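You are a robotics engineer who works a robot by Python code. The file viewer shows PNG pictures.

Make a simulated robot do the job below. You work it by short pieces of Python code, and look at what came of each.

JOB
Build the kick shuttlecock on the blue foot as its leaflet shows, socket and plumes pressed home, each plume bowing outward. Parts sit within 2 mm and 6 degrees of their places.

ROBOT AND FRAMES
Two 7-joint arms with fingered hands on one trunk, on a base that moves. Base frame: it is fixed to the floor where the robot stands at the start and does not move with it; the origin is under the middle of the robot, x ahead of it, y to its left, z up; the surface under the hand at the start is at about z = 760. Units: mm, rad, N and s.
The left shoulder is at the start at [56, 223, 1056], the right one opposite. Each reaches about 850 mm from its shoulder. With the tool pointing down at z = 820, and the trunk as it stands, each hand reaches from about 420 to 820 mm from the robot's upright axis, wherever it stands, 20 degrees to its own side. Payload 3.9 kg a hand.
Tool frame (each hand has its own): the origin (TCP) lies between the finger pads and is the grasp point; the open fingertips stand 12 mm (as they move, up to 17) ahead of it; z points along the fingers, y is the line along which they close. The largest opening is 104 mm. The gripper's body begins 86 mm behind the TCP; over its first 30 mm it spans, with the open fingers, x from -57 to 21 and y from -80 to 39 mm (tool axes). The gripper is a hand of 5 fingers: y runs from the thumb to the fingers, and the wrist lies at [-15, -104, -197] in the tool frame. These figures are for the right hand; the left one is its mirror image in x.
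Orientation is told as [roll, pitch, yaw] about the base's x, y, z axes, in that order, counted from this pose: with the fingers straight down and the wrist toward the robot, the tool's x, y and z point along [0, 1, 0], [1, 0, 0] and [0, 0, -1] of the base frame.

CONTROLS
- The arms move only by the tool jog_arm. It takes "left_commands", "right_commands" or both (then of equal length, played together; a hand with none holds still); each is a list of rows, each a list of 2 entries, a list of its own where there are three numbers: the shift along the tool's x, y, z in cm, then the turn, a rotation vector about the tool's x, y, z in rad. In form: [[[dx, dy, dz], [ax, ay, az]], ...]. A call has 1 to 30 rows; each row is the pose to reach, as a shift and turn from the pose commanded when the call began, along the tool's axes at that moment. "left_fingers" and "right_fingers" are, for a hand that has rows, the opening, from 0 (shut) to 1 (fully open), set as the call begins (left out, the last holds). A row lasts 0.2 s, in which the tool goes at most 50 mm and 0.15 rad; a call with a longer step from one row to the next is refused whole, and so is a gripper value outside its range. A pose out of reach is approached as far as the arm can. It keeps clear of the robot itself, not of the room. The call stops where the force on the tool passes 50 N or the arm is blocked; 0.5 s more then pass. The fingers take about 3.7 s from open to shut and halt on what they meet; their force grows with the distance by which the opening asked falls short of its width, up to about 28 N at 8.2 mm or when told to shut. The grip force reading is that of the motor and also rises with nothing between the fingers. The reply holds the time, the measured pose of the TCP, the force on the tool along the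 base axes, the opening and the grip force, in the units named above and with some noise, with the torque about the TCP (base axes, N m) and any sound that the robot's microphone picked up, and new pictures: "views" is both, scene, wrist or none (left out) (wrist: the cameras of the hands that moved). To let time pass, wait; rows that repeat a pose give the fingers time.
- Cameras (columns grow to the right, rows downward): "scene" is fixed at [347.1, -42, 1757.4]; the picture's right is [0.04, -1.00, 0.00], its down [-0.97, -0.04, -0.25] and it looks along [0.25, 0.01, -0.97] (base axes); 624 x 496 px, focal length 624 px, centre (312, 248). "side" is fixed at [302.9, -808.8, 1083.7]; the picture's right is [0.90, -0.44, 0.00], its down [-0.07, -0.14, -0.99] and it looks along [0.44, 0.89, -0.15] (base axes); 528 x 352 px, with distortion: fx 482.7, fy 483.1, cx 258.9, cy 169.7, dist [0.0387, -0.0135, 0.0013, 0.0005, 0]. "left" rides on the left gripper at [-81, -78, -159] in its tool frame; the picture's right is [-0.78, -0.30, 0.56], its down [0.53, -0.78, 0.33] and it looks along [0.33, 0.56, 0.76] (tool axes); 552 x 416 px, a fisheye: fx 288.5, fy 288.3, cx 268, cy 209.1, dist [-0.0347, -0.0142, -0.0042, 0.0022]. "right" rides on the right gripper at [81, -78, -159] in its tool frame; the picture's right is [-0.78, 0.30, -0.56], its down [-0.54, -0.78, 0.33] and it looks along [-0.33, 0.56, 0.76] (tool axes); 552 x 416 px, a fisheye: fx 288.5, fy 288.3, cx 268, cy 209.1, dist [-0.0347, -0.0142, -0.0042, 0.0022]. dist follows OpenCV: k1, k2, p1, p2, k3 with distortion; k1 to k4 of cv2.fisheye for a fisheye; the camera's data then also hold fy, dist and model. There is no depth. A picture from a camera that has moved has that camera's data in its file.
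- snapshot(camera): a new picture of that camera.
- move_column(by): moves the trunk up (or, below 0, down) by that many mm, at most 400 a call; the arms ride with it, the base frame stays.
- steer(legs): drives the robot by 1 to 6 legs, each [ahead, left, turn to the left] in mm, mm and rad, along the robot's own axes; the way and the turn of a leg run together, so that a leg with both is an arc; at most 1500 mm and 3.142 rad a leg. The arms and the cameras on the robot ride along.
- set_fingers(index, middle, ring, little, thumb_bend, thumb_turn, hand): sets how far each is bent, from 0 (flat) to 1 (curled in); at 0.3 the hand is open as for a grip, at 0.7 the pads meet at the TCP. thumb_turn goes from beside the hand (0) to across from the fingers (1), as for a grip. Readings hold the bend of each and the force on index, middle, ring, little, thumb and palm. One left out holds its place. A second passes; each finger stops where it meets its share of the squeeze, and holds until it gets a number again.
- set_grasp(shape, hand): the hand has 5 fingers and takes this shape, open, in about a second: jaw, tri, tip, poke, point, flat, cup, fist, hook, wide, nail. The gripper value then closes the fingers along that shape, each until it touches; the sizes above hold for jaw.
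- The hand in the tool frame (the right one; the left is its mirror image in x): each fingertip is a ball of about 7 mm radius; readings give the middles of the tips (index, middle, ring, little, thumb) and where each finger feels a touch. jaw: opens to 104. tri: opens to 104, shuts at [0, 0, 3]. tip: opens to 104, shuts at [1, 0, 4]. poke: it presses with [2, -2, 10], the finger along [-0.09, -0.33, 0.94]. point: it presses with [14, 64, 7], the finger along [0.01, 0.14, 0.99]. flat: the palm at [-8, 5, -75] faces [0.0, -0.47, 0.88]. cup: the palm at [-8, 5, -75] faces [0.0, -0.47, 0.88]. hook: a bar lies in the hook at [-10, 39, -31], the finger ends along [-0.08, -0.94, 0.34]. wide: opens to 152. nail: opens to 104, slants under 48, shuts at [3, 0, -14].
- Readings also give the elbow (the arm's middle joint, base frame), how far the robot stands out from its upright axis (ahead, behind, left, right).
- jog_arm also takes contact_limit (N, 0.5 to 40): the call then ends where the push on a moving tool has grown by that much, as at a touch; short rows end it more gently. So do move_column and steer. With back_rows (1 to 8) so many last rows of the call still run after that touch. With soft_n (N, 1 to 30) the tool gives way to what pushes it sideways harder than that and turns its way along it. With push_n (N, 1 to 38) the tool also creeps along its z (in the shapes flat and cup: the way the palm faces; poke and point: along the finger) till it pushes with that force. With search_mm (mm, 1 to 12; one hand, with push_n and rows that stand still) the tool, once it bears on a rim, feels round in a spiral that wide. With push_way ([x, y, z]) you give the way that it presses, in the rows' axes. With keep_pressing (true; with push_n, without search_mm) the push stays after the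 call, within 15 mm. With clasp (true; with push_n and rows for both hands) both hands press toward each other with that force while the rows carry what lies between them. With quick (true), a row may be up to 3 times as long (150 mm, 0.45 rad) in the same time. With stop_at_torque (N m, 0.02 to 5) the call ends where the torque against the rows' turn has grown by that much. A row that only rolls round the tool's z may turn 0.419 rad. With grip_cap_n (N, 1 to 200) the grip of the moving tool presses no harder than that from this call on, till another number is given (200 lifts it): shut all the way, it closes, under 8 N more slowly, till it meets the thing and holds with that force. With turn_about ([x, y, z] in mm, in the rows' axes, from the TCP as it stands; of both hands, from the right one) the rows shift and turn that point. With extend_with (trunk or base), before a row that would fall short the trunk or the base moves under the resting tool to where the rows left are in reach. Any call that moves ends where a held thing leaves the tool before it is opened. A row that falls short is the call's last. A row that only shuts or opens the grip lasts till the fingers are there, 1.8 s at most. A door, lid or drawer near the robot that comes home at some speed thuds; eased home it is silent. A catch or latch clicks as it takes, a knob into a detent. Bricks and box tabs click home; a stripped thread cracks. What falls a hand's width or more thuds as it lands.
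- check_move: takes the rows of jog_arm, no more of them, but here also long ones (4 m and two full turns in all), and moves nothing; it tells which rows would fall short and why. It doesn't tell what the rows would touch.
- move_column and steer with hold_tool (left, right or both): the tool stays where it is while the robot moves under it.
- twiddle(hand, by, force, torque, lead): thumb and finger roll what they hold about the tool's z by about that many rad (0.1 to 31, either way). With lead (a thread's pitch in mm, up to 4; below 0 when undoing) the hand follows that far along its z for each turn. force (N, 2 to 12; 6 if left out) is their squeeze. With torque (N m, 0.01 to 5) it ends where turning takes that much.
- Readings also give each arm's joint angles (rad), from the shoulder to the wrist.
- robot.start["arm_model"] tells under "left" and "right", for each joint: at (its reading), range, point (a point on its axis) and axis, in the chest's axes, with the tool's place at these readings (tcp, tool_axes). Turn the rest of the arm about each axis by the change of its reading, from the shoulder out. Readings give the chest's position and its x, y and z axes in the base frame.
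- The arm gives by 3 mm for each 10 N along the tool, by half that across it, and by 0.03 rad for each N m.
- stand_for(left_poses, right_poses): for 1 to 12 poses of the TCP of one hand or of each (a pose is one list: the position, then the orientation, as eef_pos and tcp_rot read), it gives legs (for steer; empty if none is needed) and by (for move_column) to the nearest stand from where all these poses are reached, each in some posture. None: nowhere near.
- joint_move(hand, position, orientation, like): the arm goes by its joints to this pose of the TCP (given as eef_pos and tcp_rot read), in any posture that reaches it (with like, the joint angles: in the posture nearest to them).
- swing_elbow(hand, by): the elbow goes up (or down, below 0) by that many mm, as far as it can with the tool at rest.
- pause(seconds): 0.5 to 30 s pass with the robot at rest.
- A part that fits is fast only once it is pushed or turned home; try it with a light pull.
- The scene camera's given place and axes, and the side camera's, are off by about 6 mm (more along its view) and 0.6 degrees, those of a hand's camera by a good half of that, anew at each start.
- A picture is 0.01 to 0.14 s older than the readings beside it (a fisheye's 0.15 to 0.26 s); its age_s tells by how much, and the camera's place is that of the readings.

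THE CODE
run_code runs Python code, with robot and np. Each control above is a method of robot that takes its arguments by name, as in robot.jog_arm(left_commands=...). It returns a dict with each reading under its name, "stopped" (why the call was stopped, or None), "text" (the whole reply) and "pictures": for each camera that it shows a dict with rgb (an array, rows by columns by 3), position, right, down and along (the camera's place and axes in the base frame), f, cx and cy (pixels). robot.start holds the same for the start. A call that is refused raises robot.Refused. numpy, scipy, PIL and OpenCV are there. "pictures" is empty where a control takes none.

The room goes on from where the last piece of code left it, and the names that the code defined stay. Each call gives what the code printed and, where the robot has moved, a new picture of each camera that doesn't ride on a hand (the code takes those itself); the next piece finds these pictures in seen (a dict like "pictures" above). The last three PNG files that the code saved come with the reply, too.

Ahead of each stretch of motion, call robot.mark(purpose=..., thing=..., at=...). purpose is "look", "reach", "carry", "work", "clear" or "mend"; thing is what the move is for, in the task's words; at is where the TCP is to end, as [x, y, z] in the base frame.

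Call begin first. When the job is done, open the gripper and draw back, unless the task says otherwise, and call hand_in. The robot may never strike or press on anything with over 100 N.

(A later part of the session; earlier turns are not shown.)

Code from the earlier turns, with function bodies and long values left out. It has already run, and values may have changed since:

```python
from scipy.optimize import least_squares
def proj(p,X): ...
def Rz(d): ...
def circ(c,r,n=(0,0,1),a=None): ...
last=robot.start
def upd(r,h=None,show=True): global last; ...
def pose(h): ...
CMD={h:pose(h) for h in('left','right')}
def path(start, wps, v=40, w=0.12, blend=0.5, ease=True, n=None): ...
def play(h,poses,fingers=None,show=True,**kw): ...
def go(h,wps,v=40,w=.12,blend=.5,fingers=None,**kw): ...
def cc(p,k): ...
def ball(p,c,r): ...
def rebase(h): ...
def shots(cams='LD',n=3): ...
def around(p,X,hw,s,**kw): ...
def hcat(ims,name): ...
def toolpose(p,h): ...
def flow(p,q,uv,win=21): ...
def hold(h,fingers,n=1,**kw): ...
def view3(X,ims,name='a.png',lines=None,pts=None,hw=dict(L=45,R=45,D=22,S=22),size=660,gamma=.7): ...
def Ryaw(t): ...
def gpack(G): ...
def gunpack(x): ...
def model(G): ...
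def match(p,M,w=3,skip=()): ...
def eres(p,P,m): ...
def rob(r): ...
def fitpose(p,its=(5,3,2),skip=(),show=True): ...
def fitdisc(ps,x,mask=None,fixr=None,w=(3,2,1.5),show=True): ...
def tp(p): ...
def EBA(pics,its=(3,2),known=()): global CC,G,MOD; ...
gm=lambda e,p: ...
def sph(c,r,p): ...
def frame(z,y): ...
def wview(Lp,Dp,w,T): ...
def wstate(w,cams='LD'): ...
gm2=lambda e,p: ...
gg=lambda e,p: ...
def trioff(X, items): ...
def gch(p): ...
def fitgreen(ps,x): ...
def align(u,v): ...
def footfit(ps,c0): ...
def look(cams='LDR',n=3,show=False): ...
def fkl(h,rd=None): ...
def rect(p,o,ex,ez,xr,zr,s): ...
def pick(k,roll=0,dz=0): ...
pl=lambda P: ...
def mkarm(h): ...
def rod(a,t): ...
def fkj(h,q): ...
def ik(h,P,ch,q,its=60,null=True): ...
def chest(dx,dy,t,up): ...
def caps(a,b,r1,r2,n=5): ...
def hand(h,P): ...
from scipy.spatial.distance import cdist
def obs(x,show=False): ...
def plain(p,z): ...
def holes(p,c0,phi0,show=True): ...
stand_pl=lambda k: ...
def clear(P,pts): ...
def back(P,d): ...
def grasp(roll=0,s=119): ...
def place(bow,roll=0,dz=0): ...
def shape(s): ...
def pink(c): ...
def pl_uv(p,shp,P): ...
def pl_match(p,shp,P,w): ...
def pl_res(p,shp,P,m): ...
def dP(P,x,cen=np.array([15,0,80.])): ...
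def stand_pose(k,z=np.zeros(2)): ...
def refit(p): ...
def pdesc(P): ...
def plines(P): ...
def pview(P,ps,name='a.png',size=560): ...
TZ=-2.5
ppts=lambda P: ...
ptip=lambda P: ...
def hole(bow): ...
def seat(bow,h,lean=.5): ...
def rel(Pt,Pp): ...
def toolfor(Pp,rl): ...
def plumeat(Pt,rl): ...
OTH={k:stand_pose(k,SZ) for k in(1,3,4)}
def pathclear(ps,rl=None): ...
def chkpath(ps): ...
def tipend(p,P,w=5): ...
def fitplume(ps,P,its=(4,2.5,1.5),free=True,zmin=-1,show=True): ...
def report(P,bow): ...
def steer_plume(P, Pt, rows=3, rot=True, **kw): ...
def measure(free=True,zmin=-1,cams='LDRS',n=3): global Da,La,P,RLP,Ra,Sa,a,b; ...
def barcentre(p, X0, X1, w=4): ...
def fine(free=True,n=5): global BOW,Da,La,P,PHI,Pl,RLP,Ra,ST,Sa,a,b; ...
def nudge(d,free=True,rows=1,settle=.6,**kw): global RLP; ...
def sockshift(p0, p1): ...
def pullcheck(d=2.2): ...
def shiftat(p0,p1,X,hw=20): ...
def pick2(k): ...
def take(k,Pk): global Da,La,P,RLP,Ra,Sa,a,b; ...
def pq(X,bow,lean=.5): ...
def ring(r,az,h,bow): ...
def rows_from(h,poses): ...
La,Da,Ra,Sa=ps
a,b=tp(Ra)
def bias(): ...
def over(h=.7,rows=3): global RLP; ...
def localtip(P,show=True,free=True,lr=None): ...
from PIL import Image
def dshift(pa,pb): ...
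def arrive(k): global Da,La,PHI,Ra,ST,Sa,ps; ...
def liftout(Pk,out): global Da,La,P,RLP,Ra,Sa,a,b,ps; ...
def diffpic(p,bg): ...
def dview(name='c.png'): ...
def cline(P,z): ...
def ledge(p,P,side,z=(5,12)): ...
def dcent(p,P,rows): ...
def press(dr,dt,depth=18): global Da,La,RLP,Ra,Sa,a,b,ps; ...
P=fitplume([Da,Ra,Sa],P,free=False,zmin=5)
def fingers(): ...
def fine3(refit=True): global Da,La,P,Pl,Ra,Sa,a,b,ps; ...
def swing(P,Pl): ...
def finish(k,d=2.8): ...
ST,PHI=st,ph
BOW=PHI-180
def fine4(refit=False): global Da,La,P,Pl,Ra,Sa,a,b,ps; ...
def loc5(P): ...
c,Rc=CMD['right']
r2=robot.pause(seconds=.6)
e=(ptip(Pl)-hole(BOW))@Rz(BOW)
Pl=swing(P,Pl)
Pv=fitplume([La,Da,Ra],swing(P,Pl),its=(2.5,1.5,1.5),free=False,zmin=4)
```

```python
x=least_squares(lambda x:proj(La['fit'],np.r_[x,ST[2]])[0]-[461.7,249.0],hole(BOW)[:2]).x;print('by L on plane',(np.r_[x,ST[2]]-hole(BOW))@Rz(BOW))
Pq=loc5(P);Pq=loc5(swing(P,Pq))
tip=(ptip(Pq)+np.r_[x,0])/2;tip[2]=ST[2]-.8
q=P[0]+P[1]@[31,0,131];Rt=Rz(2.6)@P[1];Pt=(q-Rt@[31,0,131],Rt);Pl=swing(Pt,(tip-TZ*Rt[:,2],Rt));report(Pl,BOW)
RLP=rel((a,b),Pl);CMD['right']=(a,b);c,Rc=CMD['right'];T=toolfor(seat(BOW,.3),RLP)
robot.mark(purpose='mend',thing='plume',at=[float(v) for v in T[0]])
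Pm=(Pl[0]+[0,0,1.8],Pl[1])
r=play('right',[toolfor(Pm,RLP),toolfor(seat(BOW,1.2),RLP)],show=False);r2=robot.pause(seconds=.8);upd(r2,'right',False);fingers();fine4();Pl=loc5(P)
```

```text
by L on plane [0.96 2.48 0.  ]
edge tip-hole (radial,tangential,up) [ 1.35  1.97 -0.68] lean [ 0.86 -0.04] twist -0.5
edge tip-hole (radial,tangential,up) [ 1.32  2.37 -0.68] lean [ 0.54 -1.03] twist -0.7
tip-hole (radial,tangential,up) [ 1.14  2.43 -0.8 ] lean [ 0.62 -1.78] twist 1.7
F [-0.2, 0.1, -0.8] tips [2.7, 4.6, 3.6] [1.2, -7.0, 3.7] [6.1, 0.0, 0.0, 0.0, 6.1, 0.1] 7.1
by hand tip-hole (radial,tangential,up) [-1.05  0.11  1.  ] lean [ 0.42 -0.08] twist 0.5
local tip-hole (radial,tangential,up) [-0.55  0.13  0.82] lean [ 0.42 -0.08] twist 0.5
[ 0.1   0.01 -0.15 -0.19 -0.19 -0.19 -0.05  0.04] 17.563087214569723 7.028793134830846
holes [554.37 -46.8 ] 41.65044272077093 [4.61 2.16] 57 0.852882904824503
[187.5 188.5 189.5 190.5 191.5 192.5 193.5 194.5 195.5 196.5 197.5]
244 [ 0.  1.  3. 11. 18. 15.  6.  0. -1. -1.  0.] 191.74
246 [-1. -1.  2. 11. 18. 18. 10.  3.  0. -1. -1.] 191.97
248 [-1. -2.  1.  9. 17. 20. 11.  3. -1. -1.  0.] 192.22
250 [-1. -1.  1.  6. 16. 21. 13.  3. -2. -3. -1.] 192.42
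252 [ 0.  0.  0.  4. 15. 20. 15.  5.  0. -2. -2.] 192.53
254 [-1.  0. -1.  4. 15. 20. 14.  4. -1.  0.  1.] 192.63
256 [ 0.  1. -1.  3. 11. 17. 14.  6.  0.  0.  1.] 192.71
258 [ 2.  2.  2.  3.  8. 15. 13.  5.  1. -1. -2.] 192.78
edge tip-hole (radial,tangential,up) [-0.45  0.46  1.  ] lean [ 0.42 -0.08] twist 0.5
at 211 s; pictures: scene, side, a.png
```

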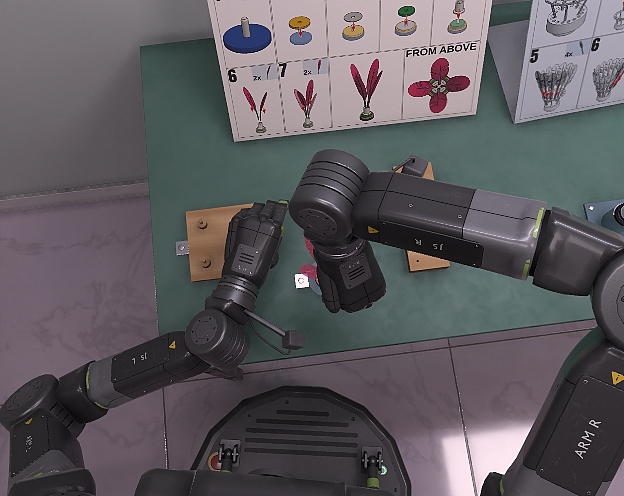

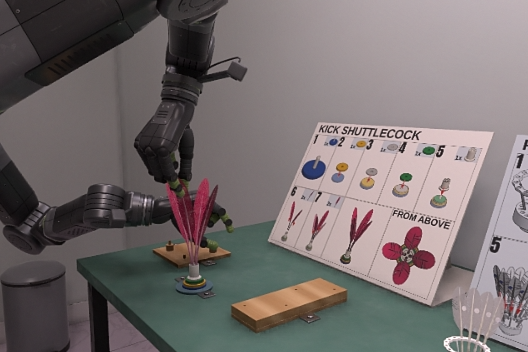

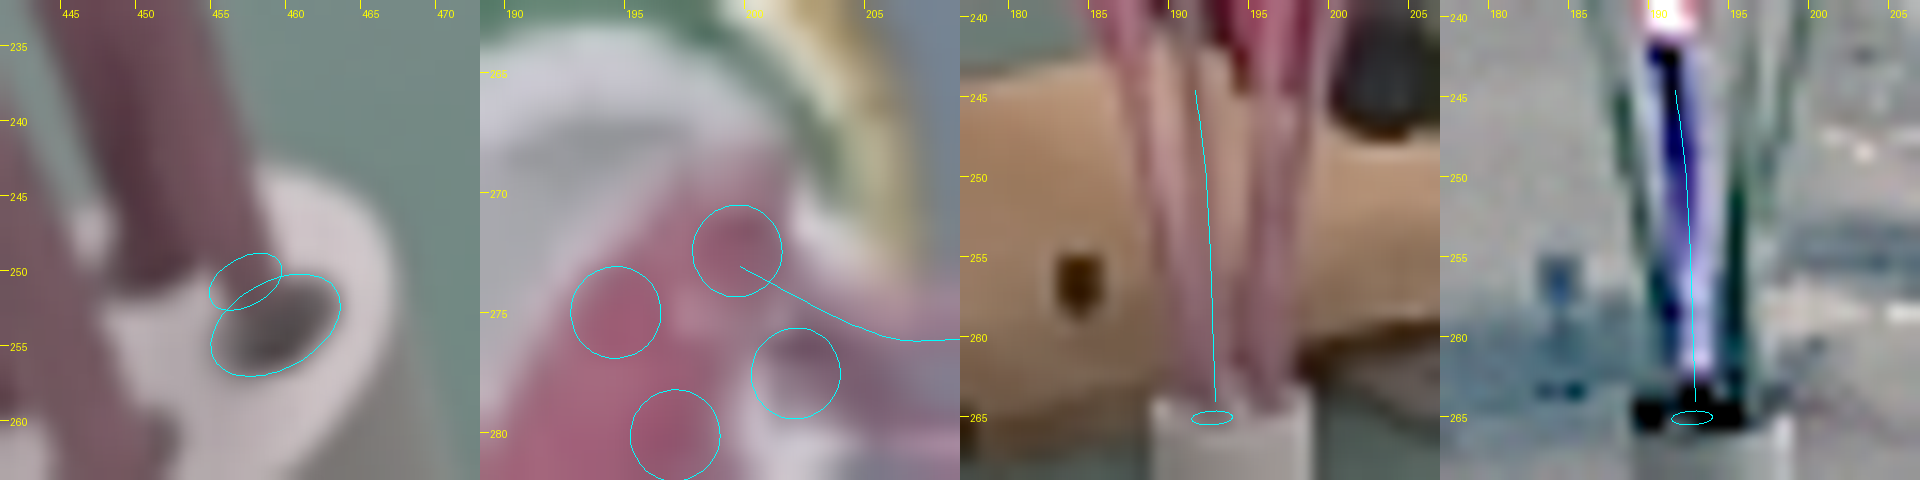

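```python
tips0=[last['right_fingertips'][i] for i in (0,4)]
Pl=swing(P,Pl);RLP=rel((a,b),Pl);c,Rc=CMD['right']
r=play('right',[(c+Rz(BOW)@[.4,-.38,-1.1],Rc)],show=False);r2=robot.pause(seconds=.6);upd(r2,'right',False);fingers();fine4();Pl=loc5(P)
e=(ptip(Pl)-hole(BOW))@Rz(BOW)
if np.hypot(*e[:2])<.4 and tips0==[last['right_fingertips'][i] for i in (0,4)]:
    Pl=swing(P,Pl);r=press(-e[0]/2,-e[1]/2,17.5);fingers()
```

```text
F [-0.3, 0.0, 0.7] tips [2.7, 4.6, 3.6] [1.2, -7.0, 3.7] [6.1, 0.0, 0.0, 0.1, 6.0, 0.0] 6.5
by hand tip-hole (radial,tangential,up) [ 0.84  0.48 -0.02] lean [ 0.16 -0.19] twist 0.5
local tip-hole (radial,tangential,up) [ 1.03  0.47 -0.27] lean [ 0.16 -0.19] twist 0.5
[-0.08 -0.08 -0.08 -0.03 -0.1  -0.11 -0.1   0.08] 19.730380187951187 5.818896627861703
holes [554.41 -46.78] 42.06812511143626 [4.62 2.2 ] 60 0.7790010622015919
[187.5 188.5 189.5 190.5 191.5 192.5 193.5 194.5 195.5 196.5 197.5]
244 [ 0.  2.  6. 16. 19. 13.  4.  1.  0.  0.  0.] 191.48
246 [ 0.  0.  6. 15. 20. 14.  7.  2.  1. -1. -1.] 191.6
248 [-2.  0.  3. 13. 20. 17.  8.  1.  0. -1. -1.] 191.86
250 [-2. -1.  2. 11. 21. 20. 11.  2. -2. -3. -2.] 192.08
252 [ 1. -1.  1.  9. 20. 22. 14.  5.  0. -2. -1.] 192.23
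254 [-2. -1.  0.  7. 18. 21. 14.  3. -1. -1.  1.] 192.33
256 [ 0.  1.  1.  4. 13. 17. 12.  4.  0.  0.  1.] 192.42
258 [ 2.  2.  1.  3.  8. 13.  9.  3. -1. -1. -2.] 192.49
edge tip-hole (radial,tangential,up) [ 0.9   0.65 -0.02] lean [ 0.16 -0.19] twist 0.5
at 212 s; pictures: scene, side, a.png
```

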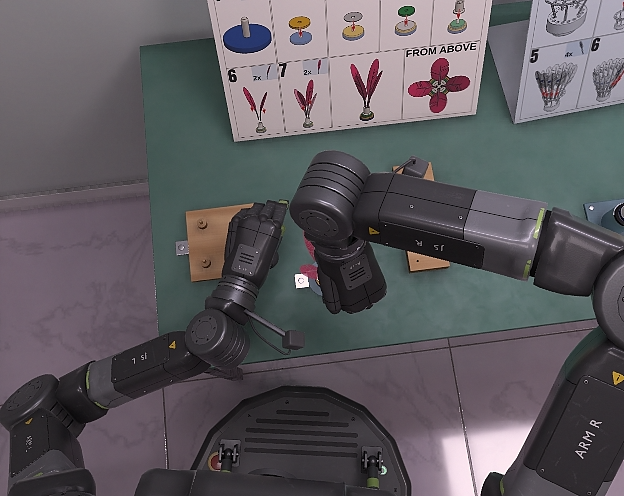

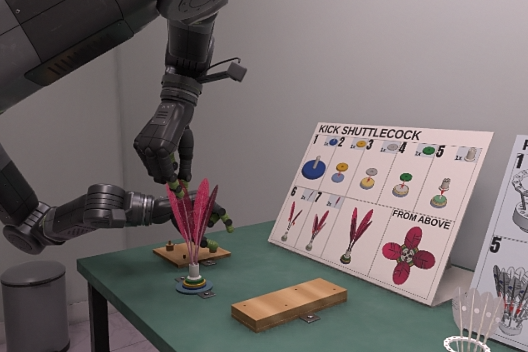

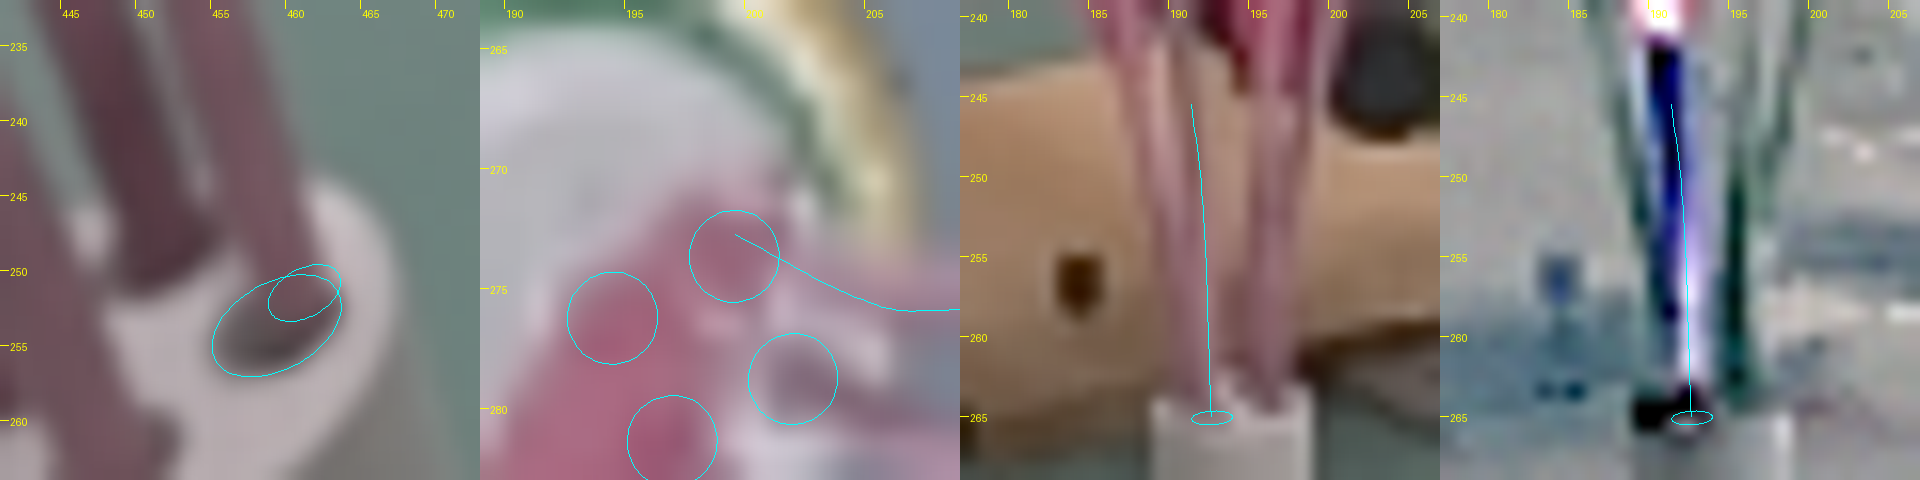

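```python
Pl=swing(P,Pl);RLP=rel((a,b),Pl);c,Rc=CMD['right']
r=play('right',[(c+Rz(BOW)@[-.95,-.55,0],Rc)],show=False);r2=robot.pause(seconds=.6);upd(r2,'right',False);fingers();fine4();Pl=loc5(P)
e=(ptip(Pl)-hole(BOW))@Rz(BOW)
if np.hypot(*e[:2])<.4 and tips0==[last['right_fingertips'][i] for i in (0,4)]:
    Pl=swing(P,Pl);r=press(-e[0]/2,-e[1]/2,17.5);fingers()
```

```text
F [0.5, 0.1, 0.8] tips [2.7, 4.6, 3.6] [1.2, -7.0, 3.7] [6.2, 0.0, 0.1, 0.0, 6.3, 0.0] 7.0
by hand tip-hole (radial,tangential,up) [ 0.02 -0.34 -1.06] lean [ 0.06 -0.3 ] twist 0.5
local tip-hole (radial,tangential,up) [-0.09 -0.63 -0.69] lean [ 0.06 -0.3 ] twist 0.5
[-0.13 -0.04 -0.16 -0.16 -0.19 -0.11 -0.14 -0.02] 15.342514647212006 5.36093949116144
holes [554.42 -46.83] 41.57916095579479 [4.59 2.22] 55 0.7622018313155863
[187.5 188.5 189.5 190.5 191.5 192.5 193.5 194.5 195.5 196.5 197.5]
244 [-1.  2.  9. 19. 18. 10.  3.  1.  0.  0.  1.] 191.23
246 [-1.  0.  8. 17. 19. 13.  6.  3.  1. -1.  0.] 191.35
248 [-1.  0.  5. 16. 20. 15.  6.  1.  0. -1.  0.] 191.61
250 [-2.  0.  4. 12. 20. 17.  8.  2. -2. -1.  0.] 191.84
252 [ 0.  0.  1. 10. 19. 17. 10.  3.  0. -2. -1.] 191.98
254 [-1. -1.  1.  7. 15. 16.  9.  2. -2.  0.  1.] 192.09
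256 [-1.  0.  0.  3. 10. 12.  9.  3.  0. -1.  1.] 192.17
258 [ 1.  2.  1.  1.  6. 11.  8.  2. -1. -1. -1.] 192.24
edge tip-hole (radial,tangential,up) [ 0.04 -0.25 -1.06] lean [ 0.06 -0.3 ] twist 0.5
stopped in row 17 (right hand): the force on the tool changed by as much as was asked; the commanded pose now lies on the row's line, as far along as the tool got F [-0.9, -0.6, 1.5] heard snap [6.7, 0.0, 0.1, 0.1, 6.9, 0.0]
tip-hole (radial,tangential,up) [ -0.22   0.17 -13.64] lean [ 0.05 -0.38] twist 0.5
F [-0.9, -0.6, 1.5] tips [2.7, 4.6, 3.6] [1.0, -5.8, 2.4] [6.7, 0.0, 0.1, 0.1, 6.9, 0.0] 6.9
at 217 s; pictures: scene, side, a.png, b.png
```

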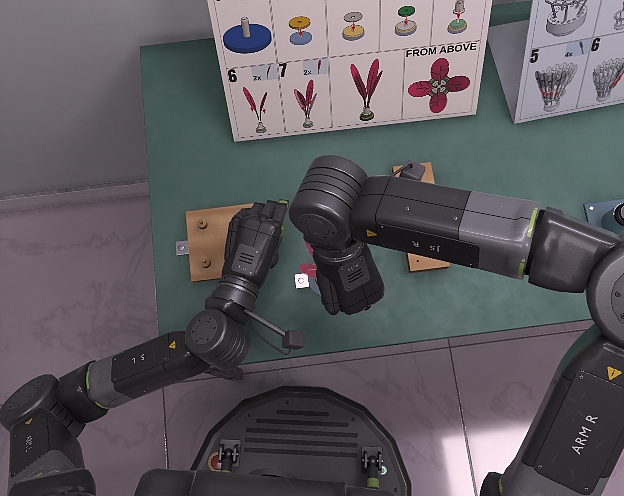

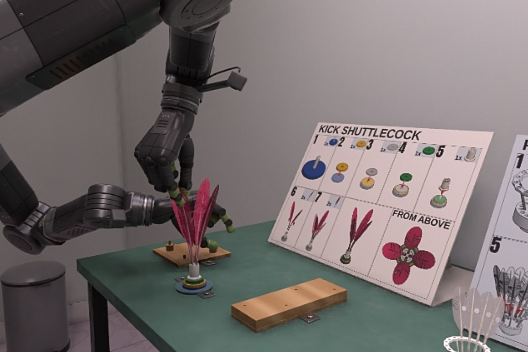

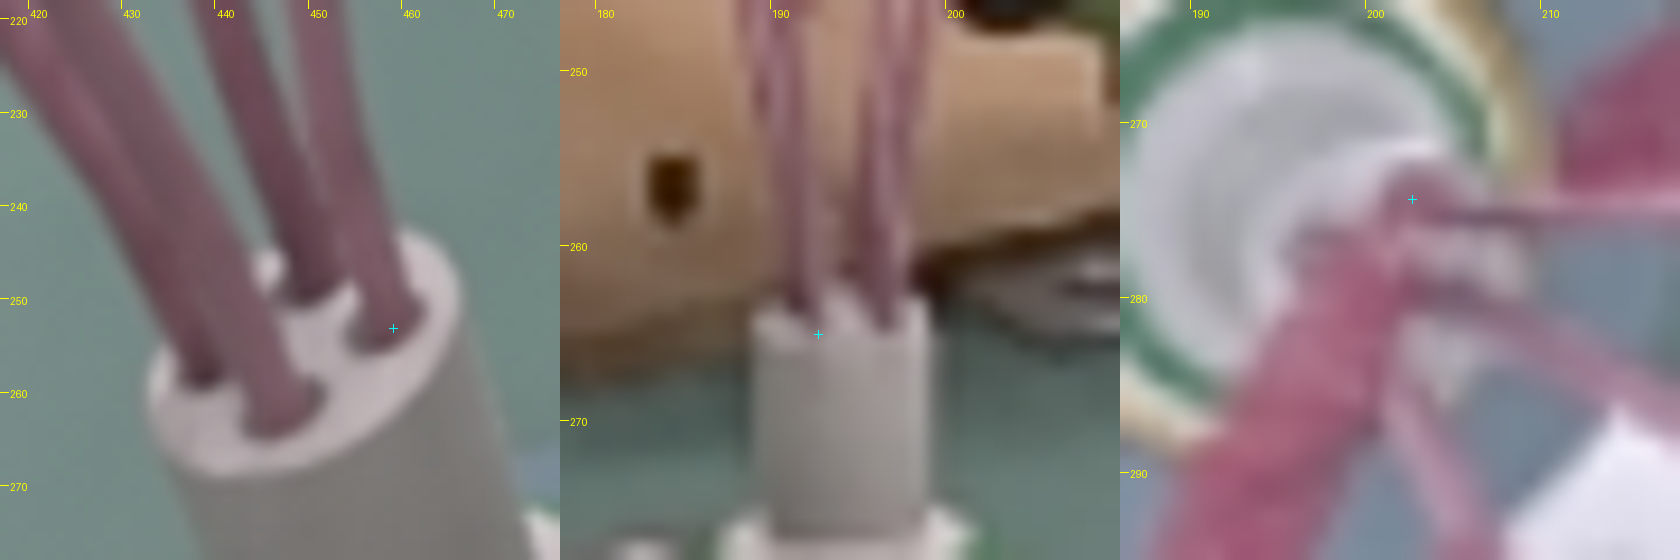

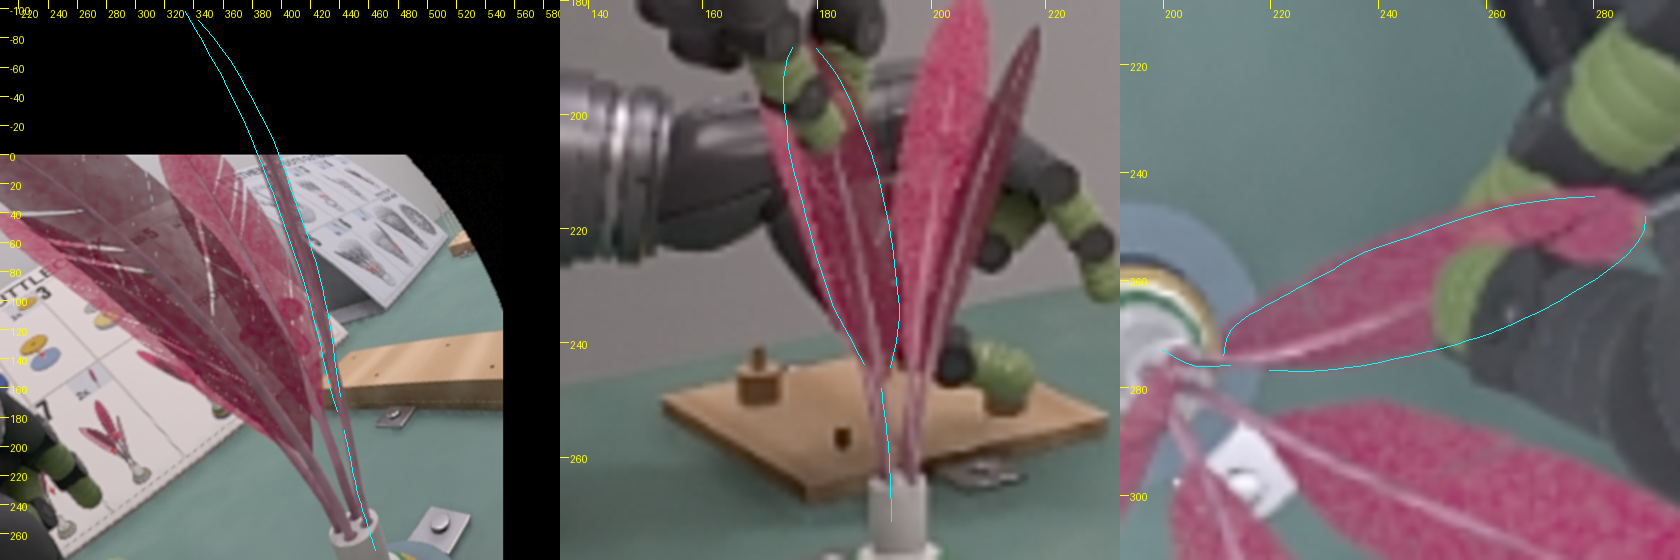

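```python
ok=finish(3,3.0);print(ok)
```

```text
pull: F [-0.4, 0.0, 0.0] heard None foot (up, right) (np.float32(0.88871026), np.float32(-0.45785007)) (np.float64(0.8790616804326262), np.float64(-2.100779895843833))
None [0.1, -0.6, 1.4]
19.0 [0.1, 0.3, -0.5] 220.2 None None
foot now (np.float32(-0.9473406), np.float32(-0.6973639))
True
at 220 s; pictures: scene, side, a.png
```

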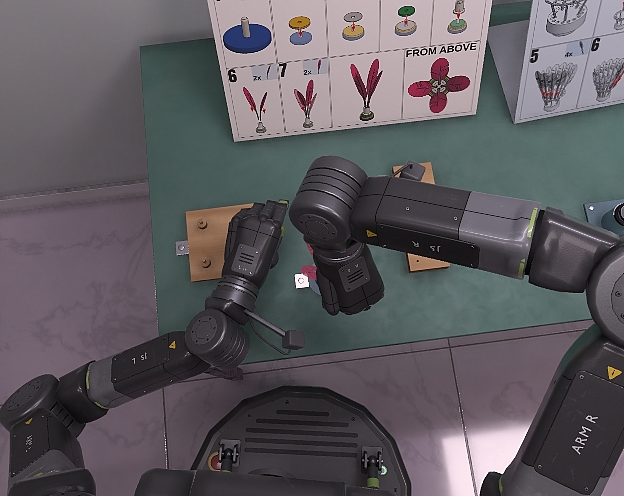

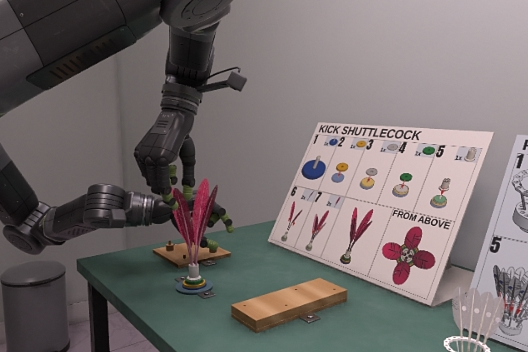

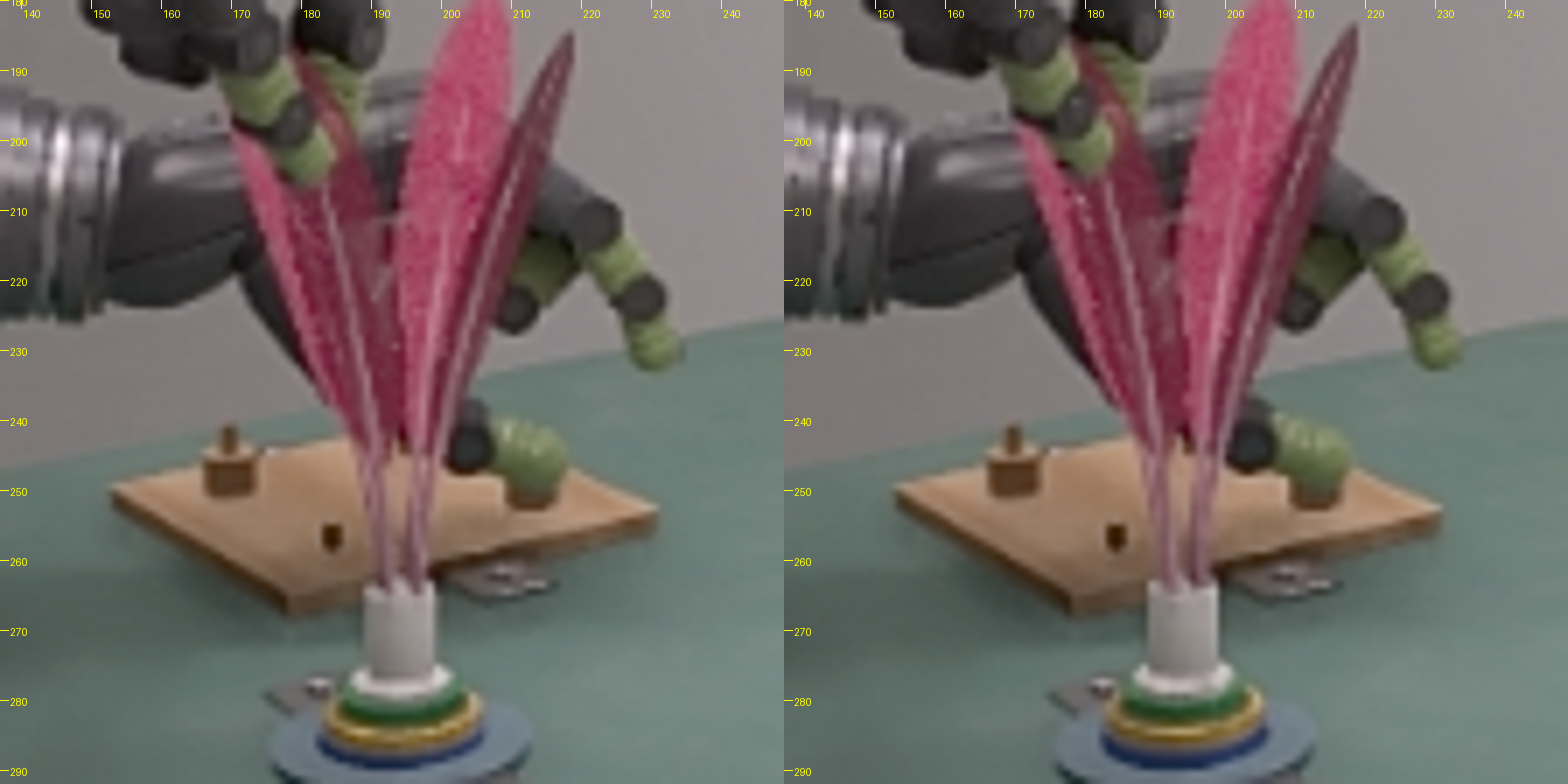

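```python
c,Rc=CMD['right'];B=back((c,Rc),70)
robot.mark(purpose='clear',thing='kick shuttlecock',at=[float(x) for x in B[0]])
r=go('right',[B],24,.12,.5,show=False);print(r['stopped'],r.get('heard'))
ps=look('LDRS',6);La,Da,Ra,Sa=ps;FIN1=ps
hcat([around(Ra['fit'],ST+[0,0,70],70,6,grid=10,gamma=.8),around(La['fit'],ST+[0,0,-10],70,6,grid=10,gamma=.7)],'a.png')
print(CMD['left'][0],pose('left')[0],robot.start['left_eef_pos'],robot.start['right_eef_pos'])
```

```text
None None
[632.9  26.7 820.4] [634.5  26.7 820.7] [482.4, 210.4, 1052.4] [503.9, -273.9, 1082.4]
at 222 s; pictures: scene, side, a.png
```

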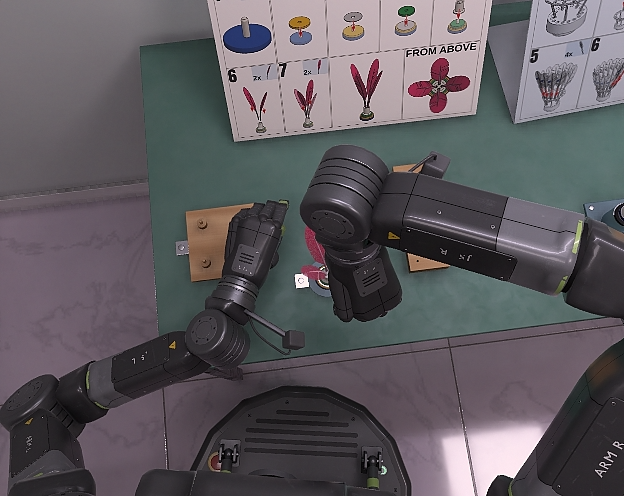

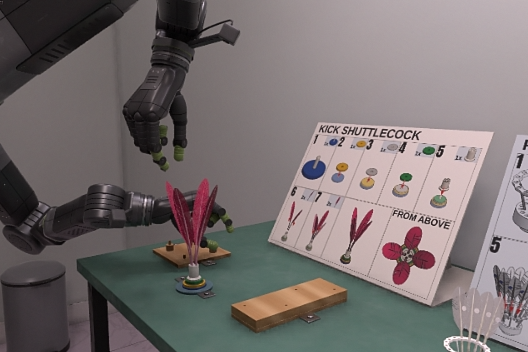

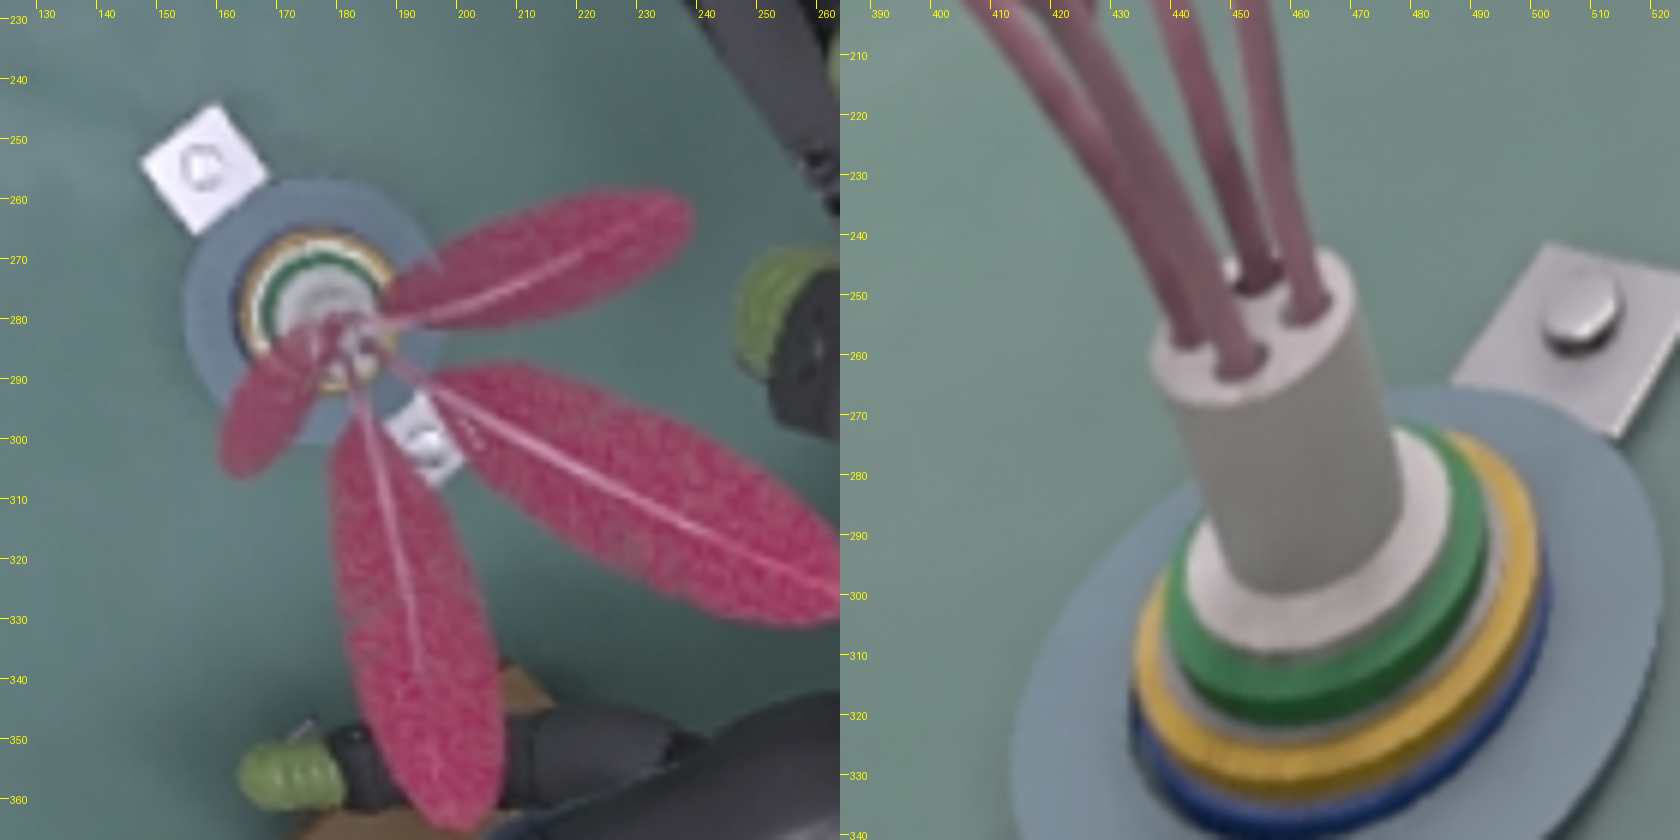

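```python
rebase('left');cl,Rl=CMD['left'];cr,Rr=CMD['right']
pr=path(CMD['right'],[(np.array([540,-280,1050.]),Rz(55)@Rr)],34,.13,.5)
pl=path(CMD['left'],[(cl+[-15,170,120],Rl)],30,.13,.5,n=len(pr))
O=np.concatenate([ppts(Q) for Q in OTH.values()])
print([round(float(min((cdist(hand(h,q)[0],O)-hand(h,q)[1][:,None]).min() for q in pp_)),1) for h,pp_ in (('right',pr),('left',pl))],len(pr))
ck=robot.check_move(left_commands=rows_from('left',pl),right_commands=rows_from('right',pr));print(ck['text'][:200])
if 'every row' in ck['text']:
    robot.mark(purpose='clear',thing='kick shuttlecock',at=[540,-280,1050])
    r=robot.jog_arm(left_commands=rows_from('left',pl),right_commands=rows_from('right',pr),left_fingers=.75,right_fingers=.75)
    upd(r,'right',False);rebase('left');rebase('right');print(r['stopped'],r.get('heard'),r['left_eef_pos'],r['right_eef_pos'],r['left_grip_width'],r['right_grip_width'])
    D2,S2=look('DS',8)
    hcat([around(S2['fit'],ST+[0,0,50],50,8,grid=10,gamma=.8),around(D2['fit'],ST+[0,0,55],66,6,grid=10,gamma=.8)],'a.png')
```

```text
[37.9, 43.0] 10
every row is in reach
left fingertips at the last pose, as now bent (base frame): [[636.0, 192.0, 952.0], [586.0, 215.0, 971.0], [584.0, 234.0, 973.0], [582.0, 246.0, 977.0], [606.0, 199.0, 923.0]]
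ri
None None [619.6, 196.2, 942.2] [539.1, -280.6, 1050.7] 79.4 79.3
at 224 s; pictures: scene, side, a.png
```

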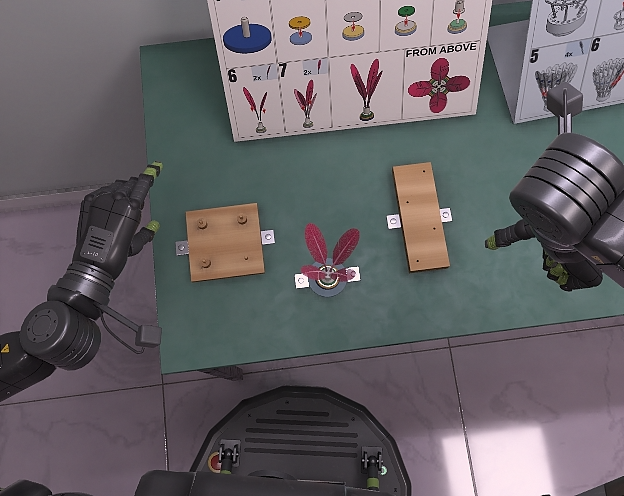

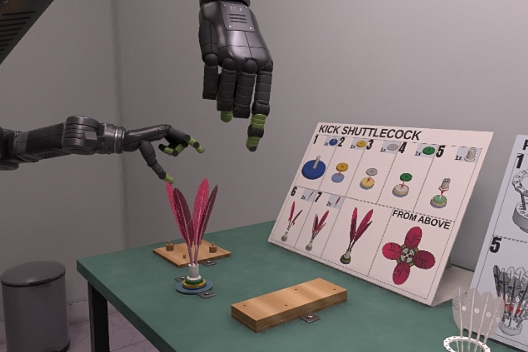

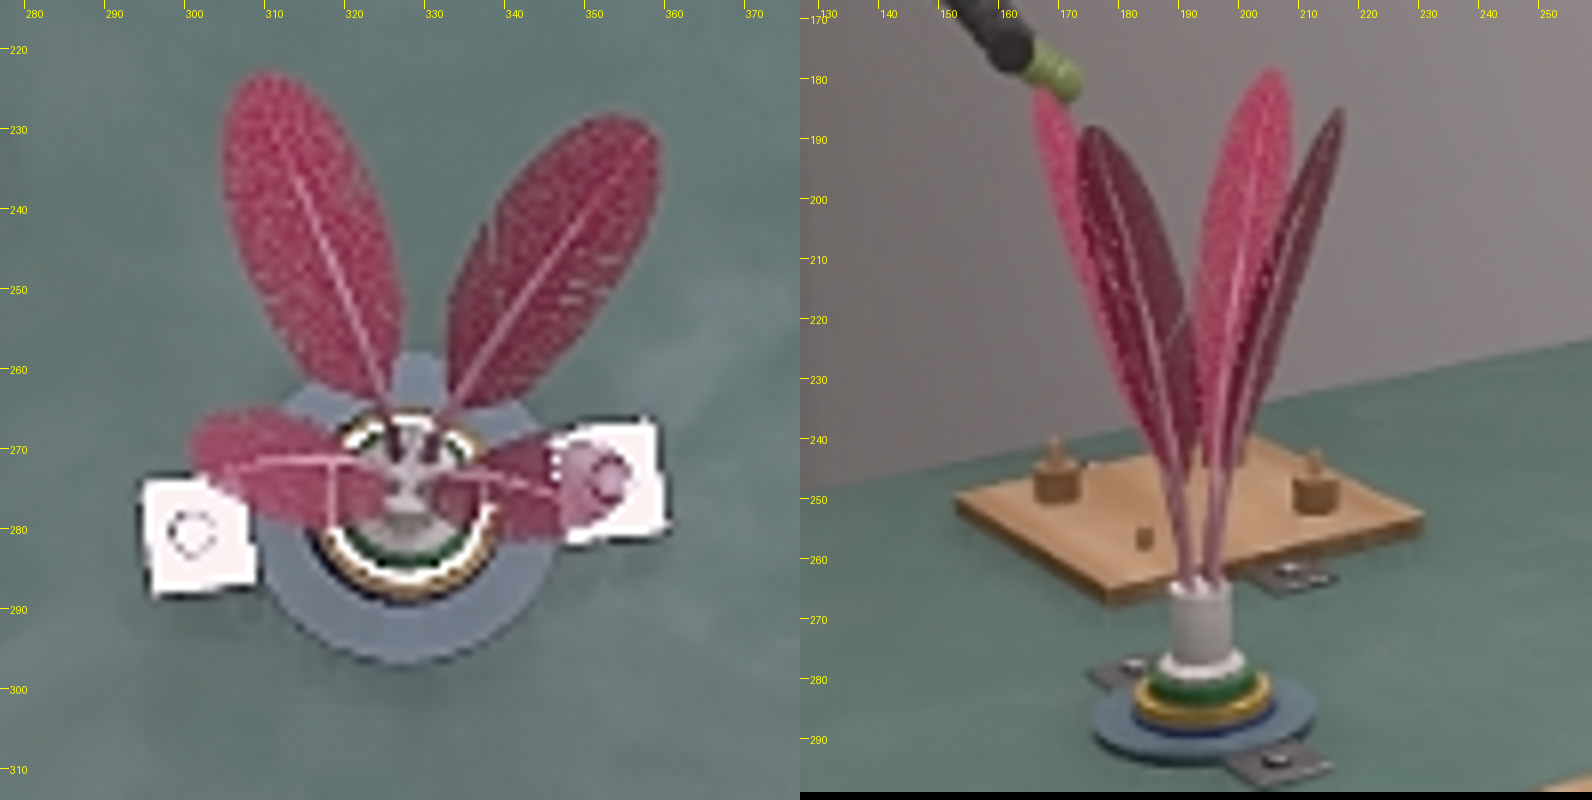

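```python
L2,R2=look('LR',6)
st,ph=ST+[-1.2,-1.4,0],PHI
for i in range(2):st,ph=holes(FIN1[0]['fit'],st,ph)
ST,PHI=st,ph;Qs=[]
for k in range(4):
    bw=PHI+90*k;Q=fitplume([FIN1[2],S2],seat(bw,-13.6),its=(2.5,1.5,1.5),free=False,zmin=17,show=False);report(Q,bw);Qs.append(Q)
tipsD={0:(205.8,178.2),1:(166.3,181.3),2:(175.2,187.7),3:(217.0,184.8)}
for k,Q in enumerate(Qs):
    pts=ppts(Q);t=pts[np.argsort(-pts[:,2])[:2]].mean(0);d=t-ST
    print(k,'tip r %.1f az-err %.1f z %.1f'%(np.hypot(*d[:2]),(np.degrees(np.arctan2(d[1],d[0]))-PHI-90*k+180)%360-180,t[2]),proj(D2['fit'],t)[0],tipsD[k])
ideal=[l for k in range(4) for l in plines(seat(PHI+90*k,-13.6))]
hcat([around(p['fit'],ST+[0,0,zz],hw,int(300/hw),grid=20,gamma=.8,lines=[proj(p['fit'],l) for l in ideal]) for p,zz,hw in ((S2,55,42),(D2,55,60),(FIN1[2],85,75))],'a.png')
hcat([around(L2['fit'],ST+[0,0,55],110,3,grid=20,gamma=.8),around(R2['fit'],ST+[0,0,55],110,3,grid=20,gamma=.8),around(FIN1[0]['fit'],ST,27,12,grid=5,gamma=.7,lines=[proj(FIN1[0]['fit'],circ(hole(PHI+90*k),2.15)) for k in range(4)])],'b.png')
Image.fromarray(np.uint8(D2['rgb'][110:315,255:500])).resize((1470,1230),Image.LANCZOS).save('c.png')
```

```text
holes [553.36 -48.31] 41.53469441859244 [4.65 2.23] 62 0.6691169326024463
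holes [553.36 -48.31] 41.50248895477649 [4.64 2.23] 62 0.6585025105754586
tip-hole (radial,tangential,up) [  0.43   0.65 -12.6 ] lean [0.47 0.37] twist -1.9
tip-hole (radial,tangential,up) [  0.57   0.72 -13.56] lean [1.18 0.13] twist 0.5
tip-hole (radial,tangential,up) [  0.94   0.49 -11.76] lean [ 0.88 -0.14] twist -0.3
tip-hole (radial,tangential,up) [  0.74  -0.42 -12.05] lean [0.43 0.05] twist -1.8
0 tip r 47.8 az-err -2.4 z 946.1 [206.18 177.15] (205.8, 178.2)
1 tip r 50.0 az-err -1.0 z 944.6 [166.29 180.65] (166.3, 181.3)
2 tip r 49.5 az-err 2.5 z 946.6 [176.87 186.51] (175.2, 187.7)
3 tip r 48.1 az-err -4.6 z 946.7 [216.04 183.33] (217.0, 184.8)
at 224 s; pictures: a.png, b.png, c.png
```

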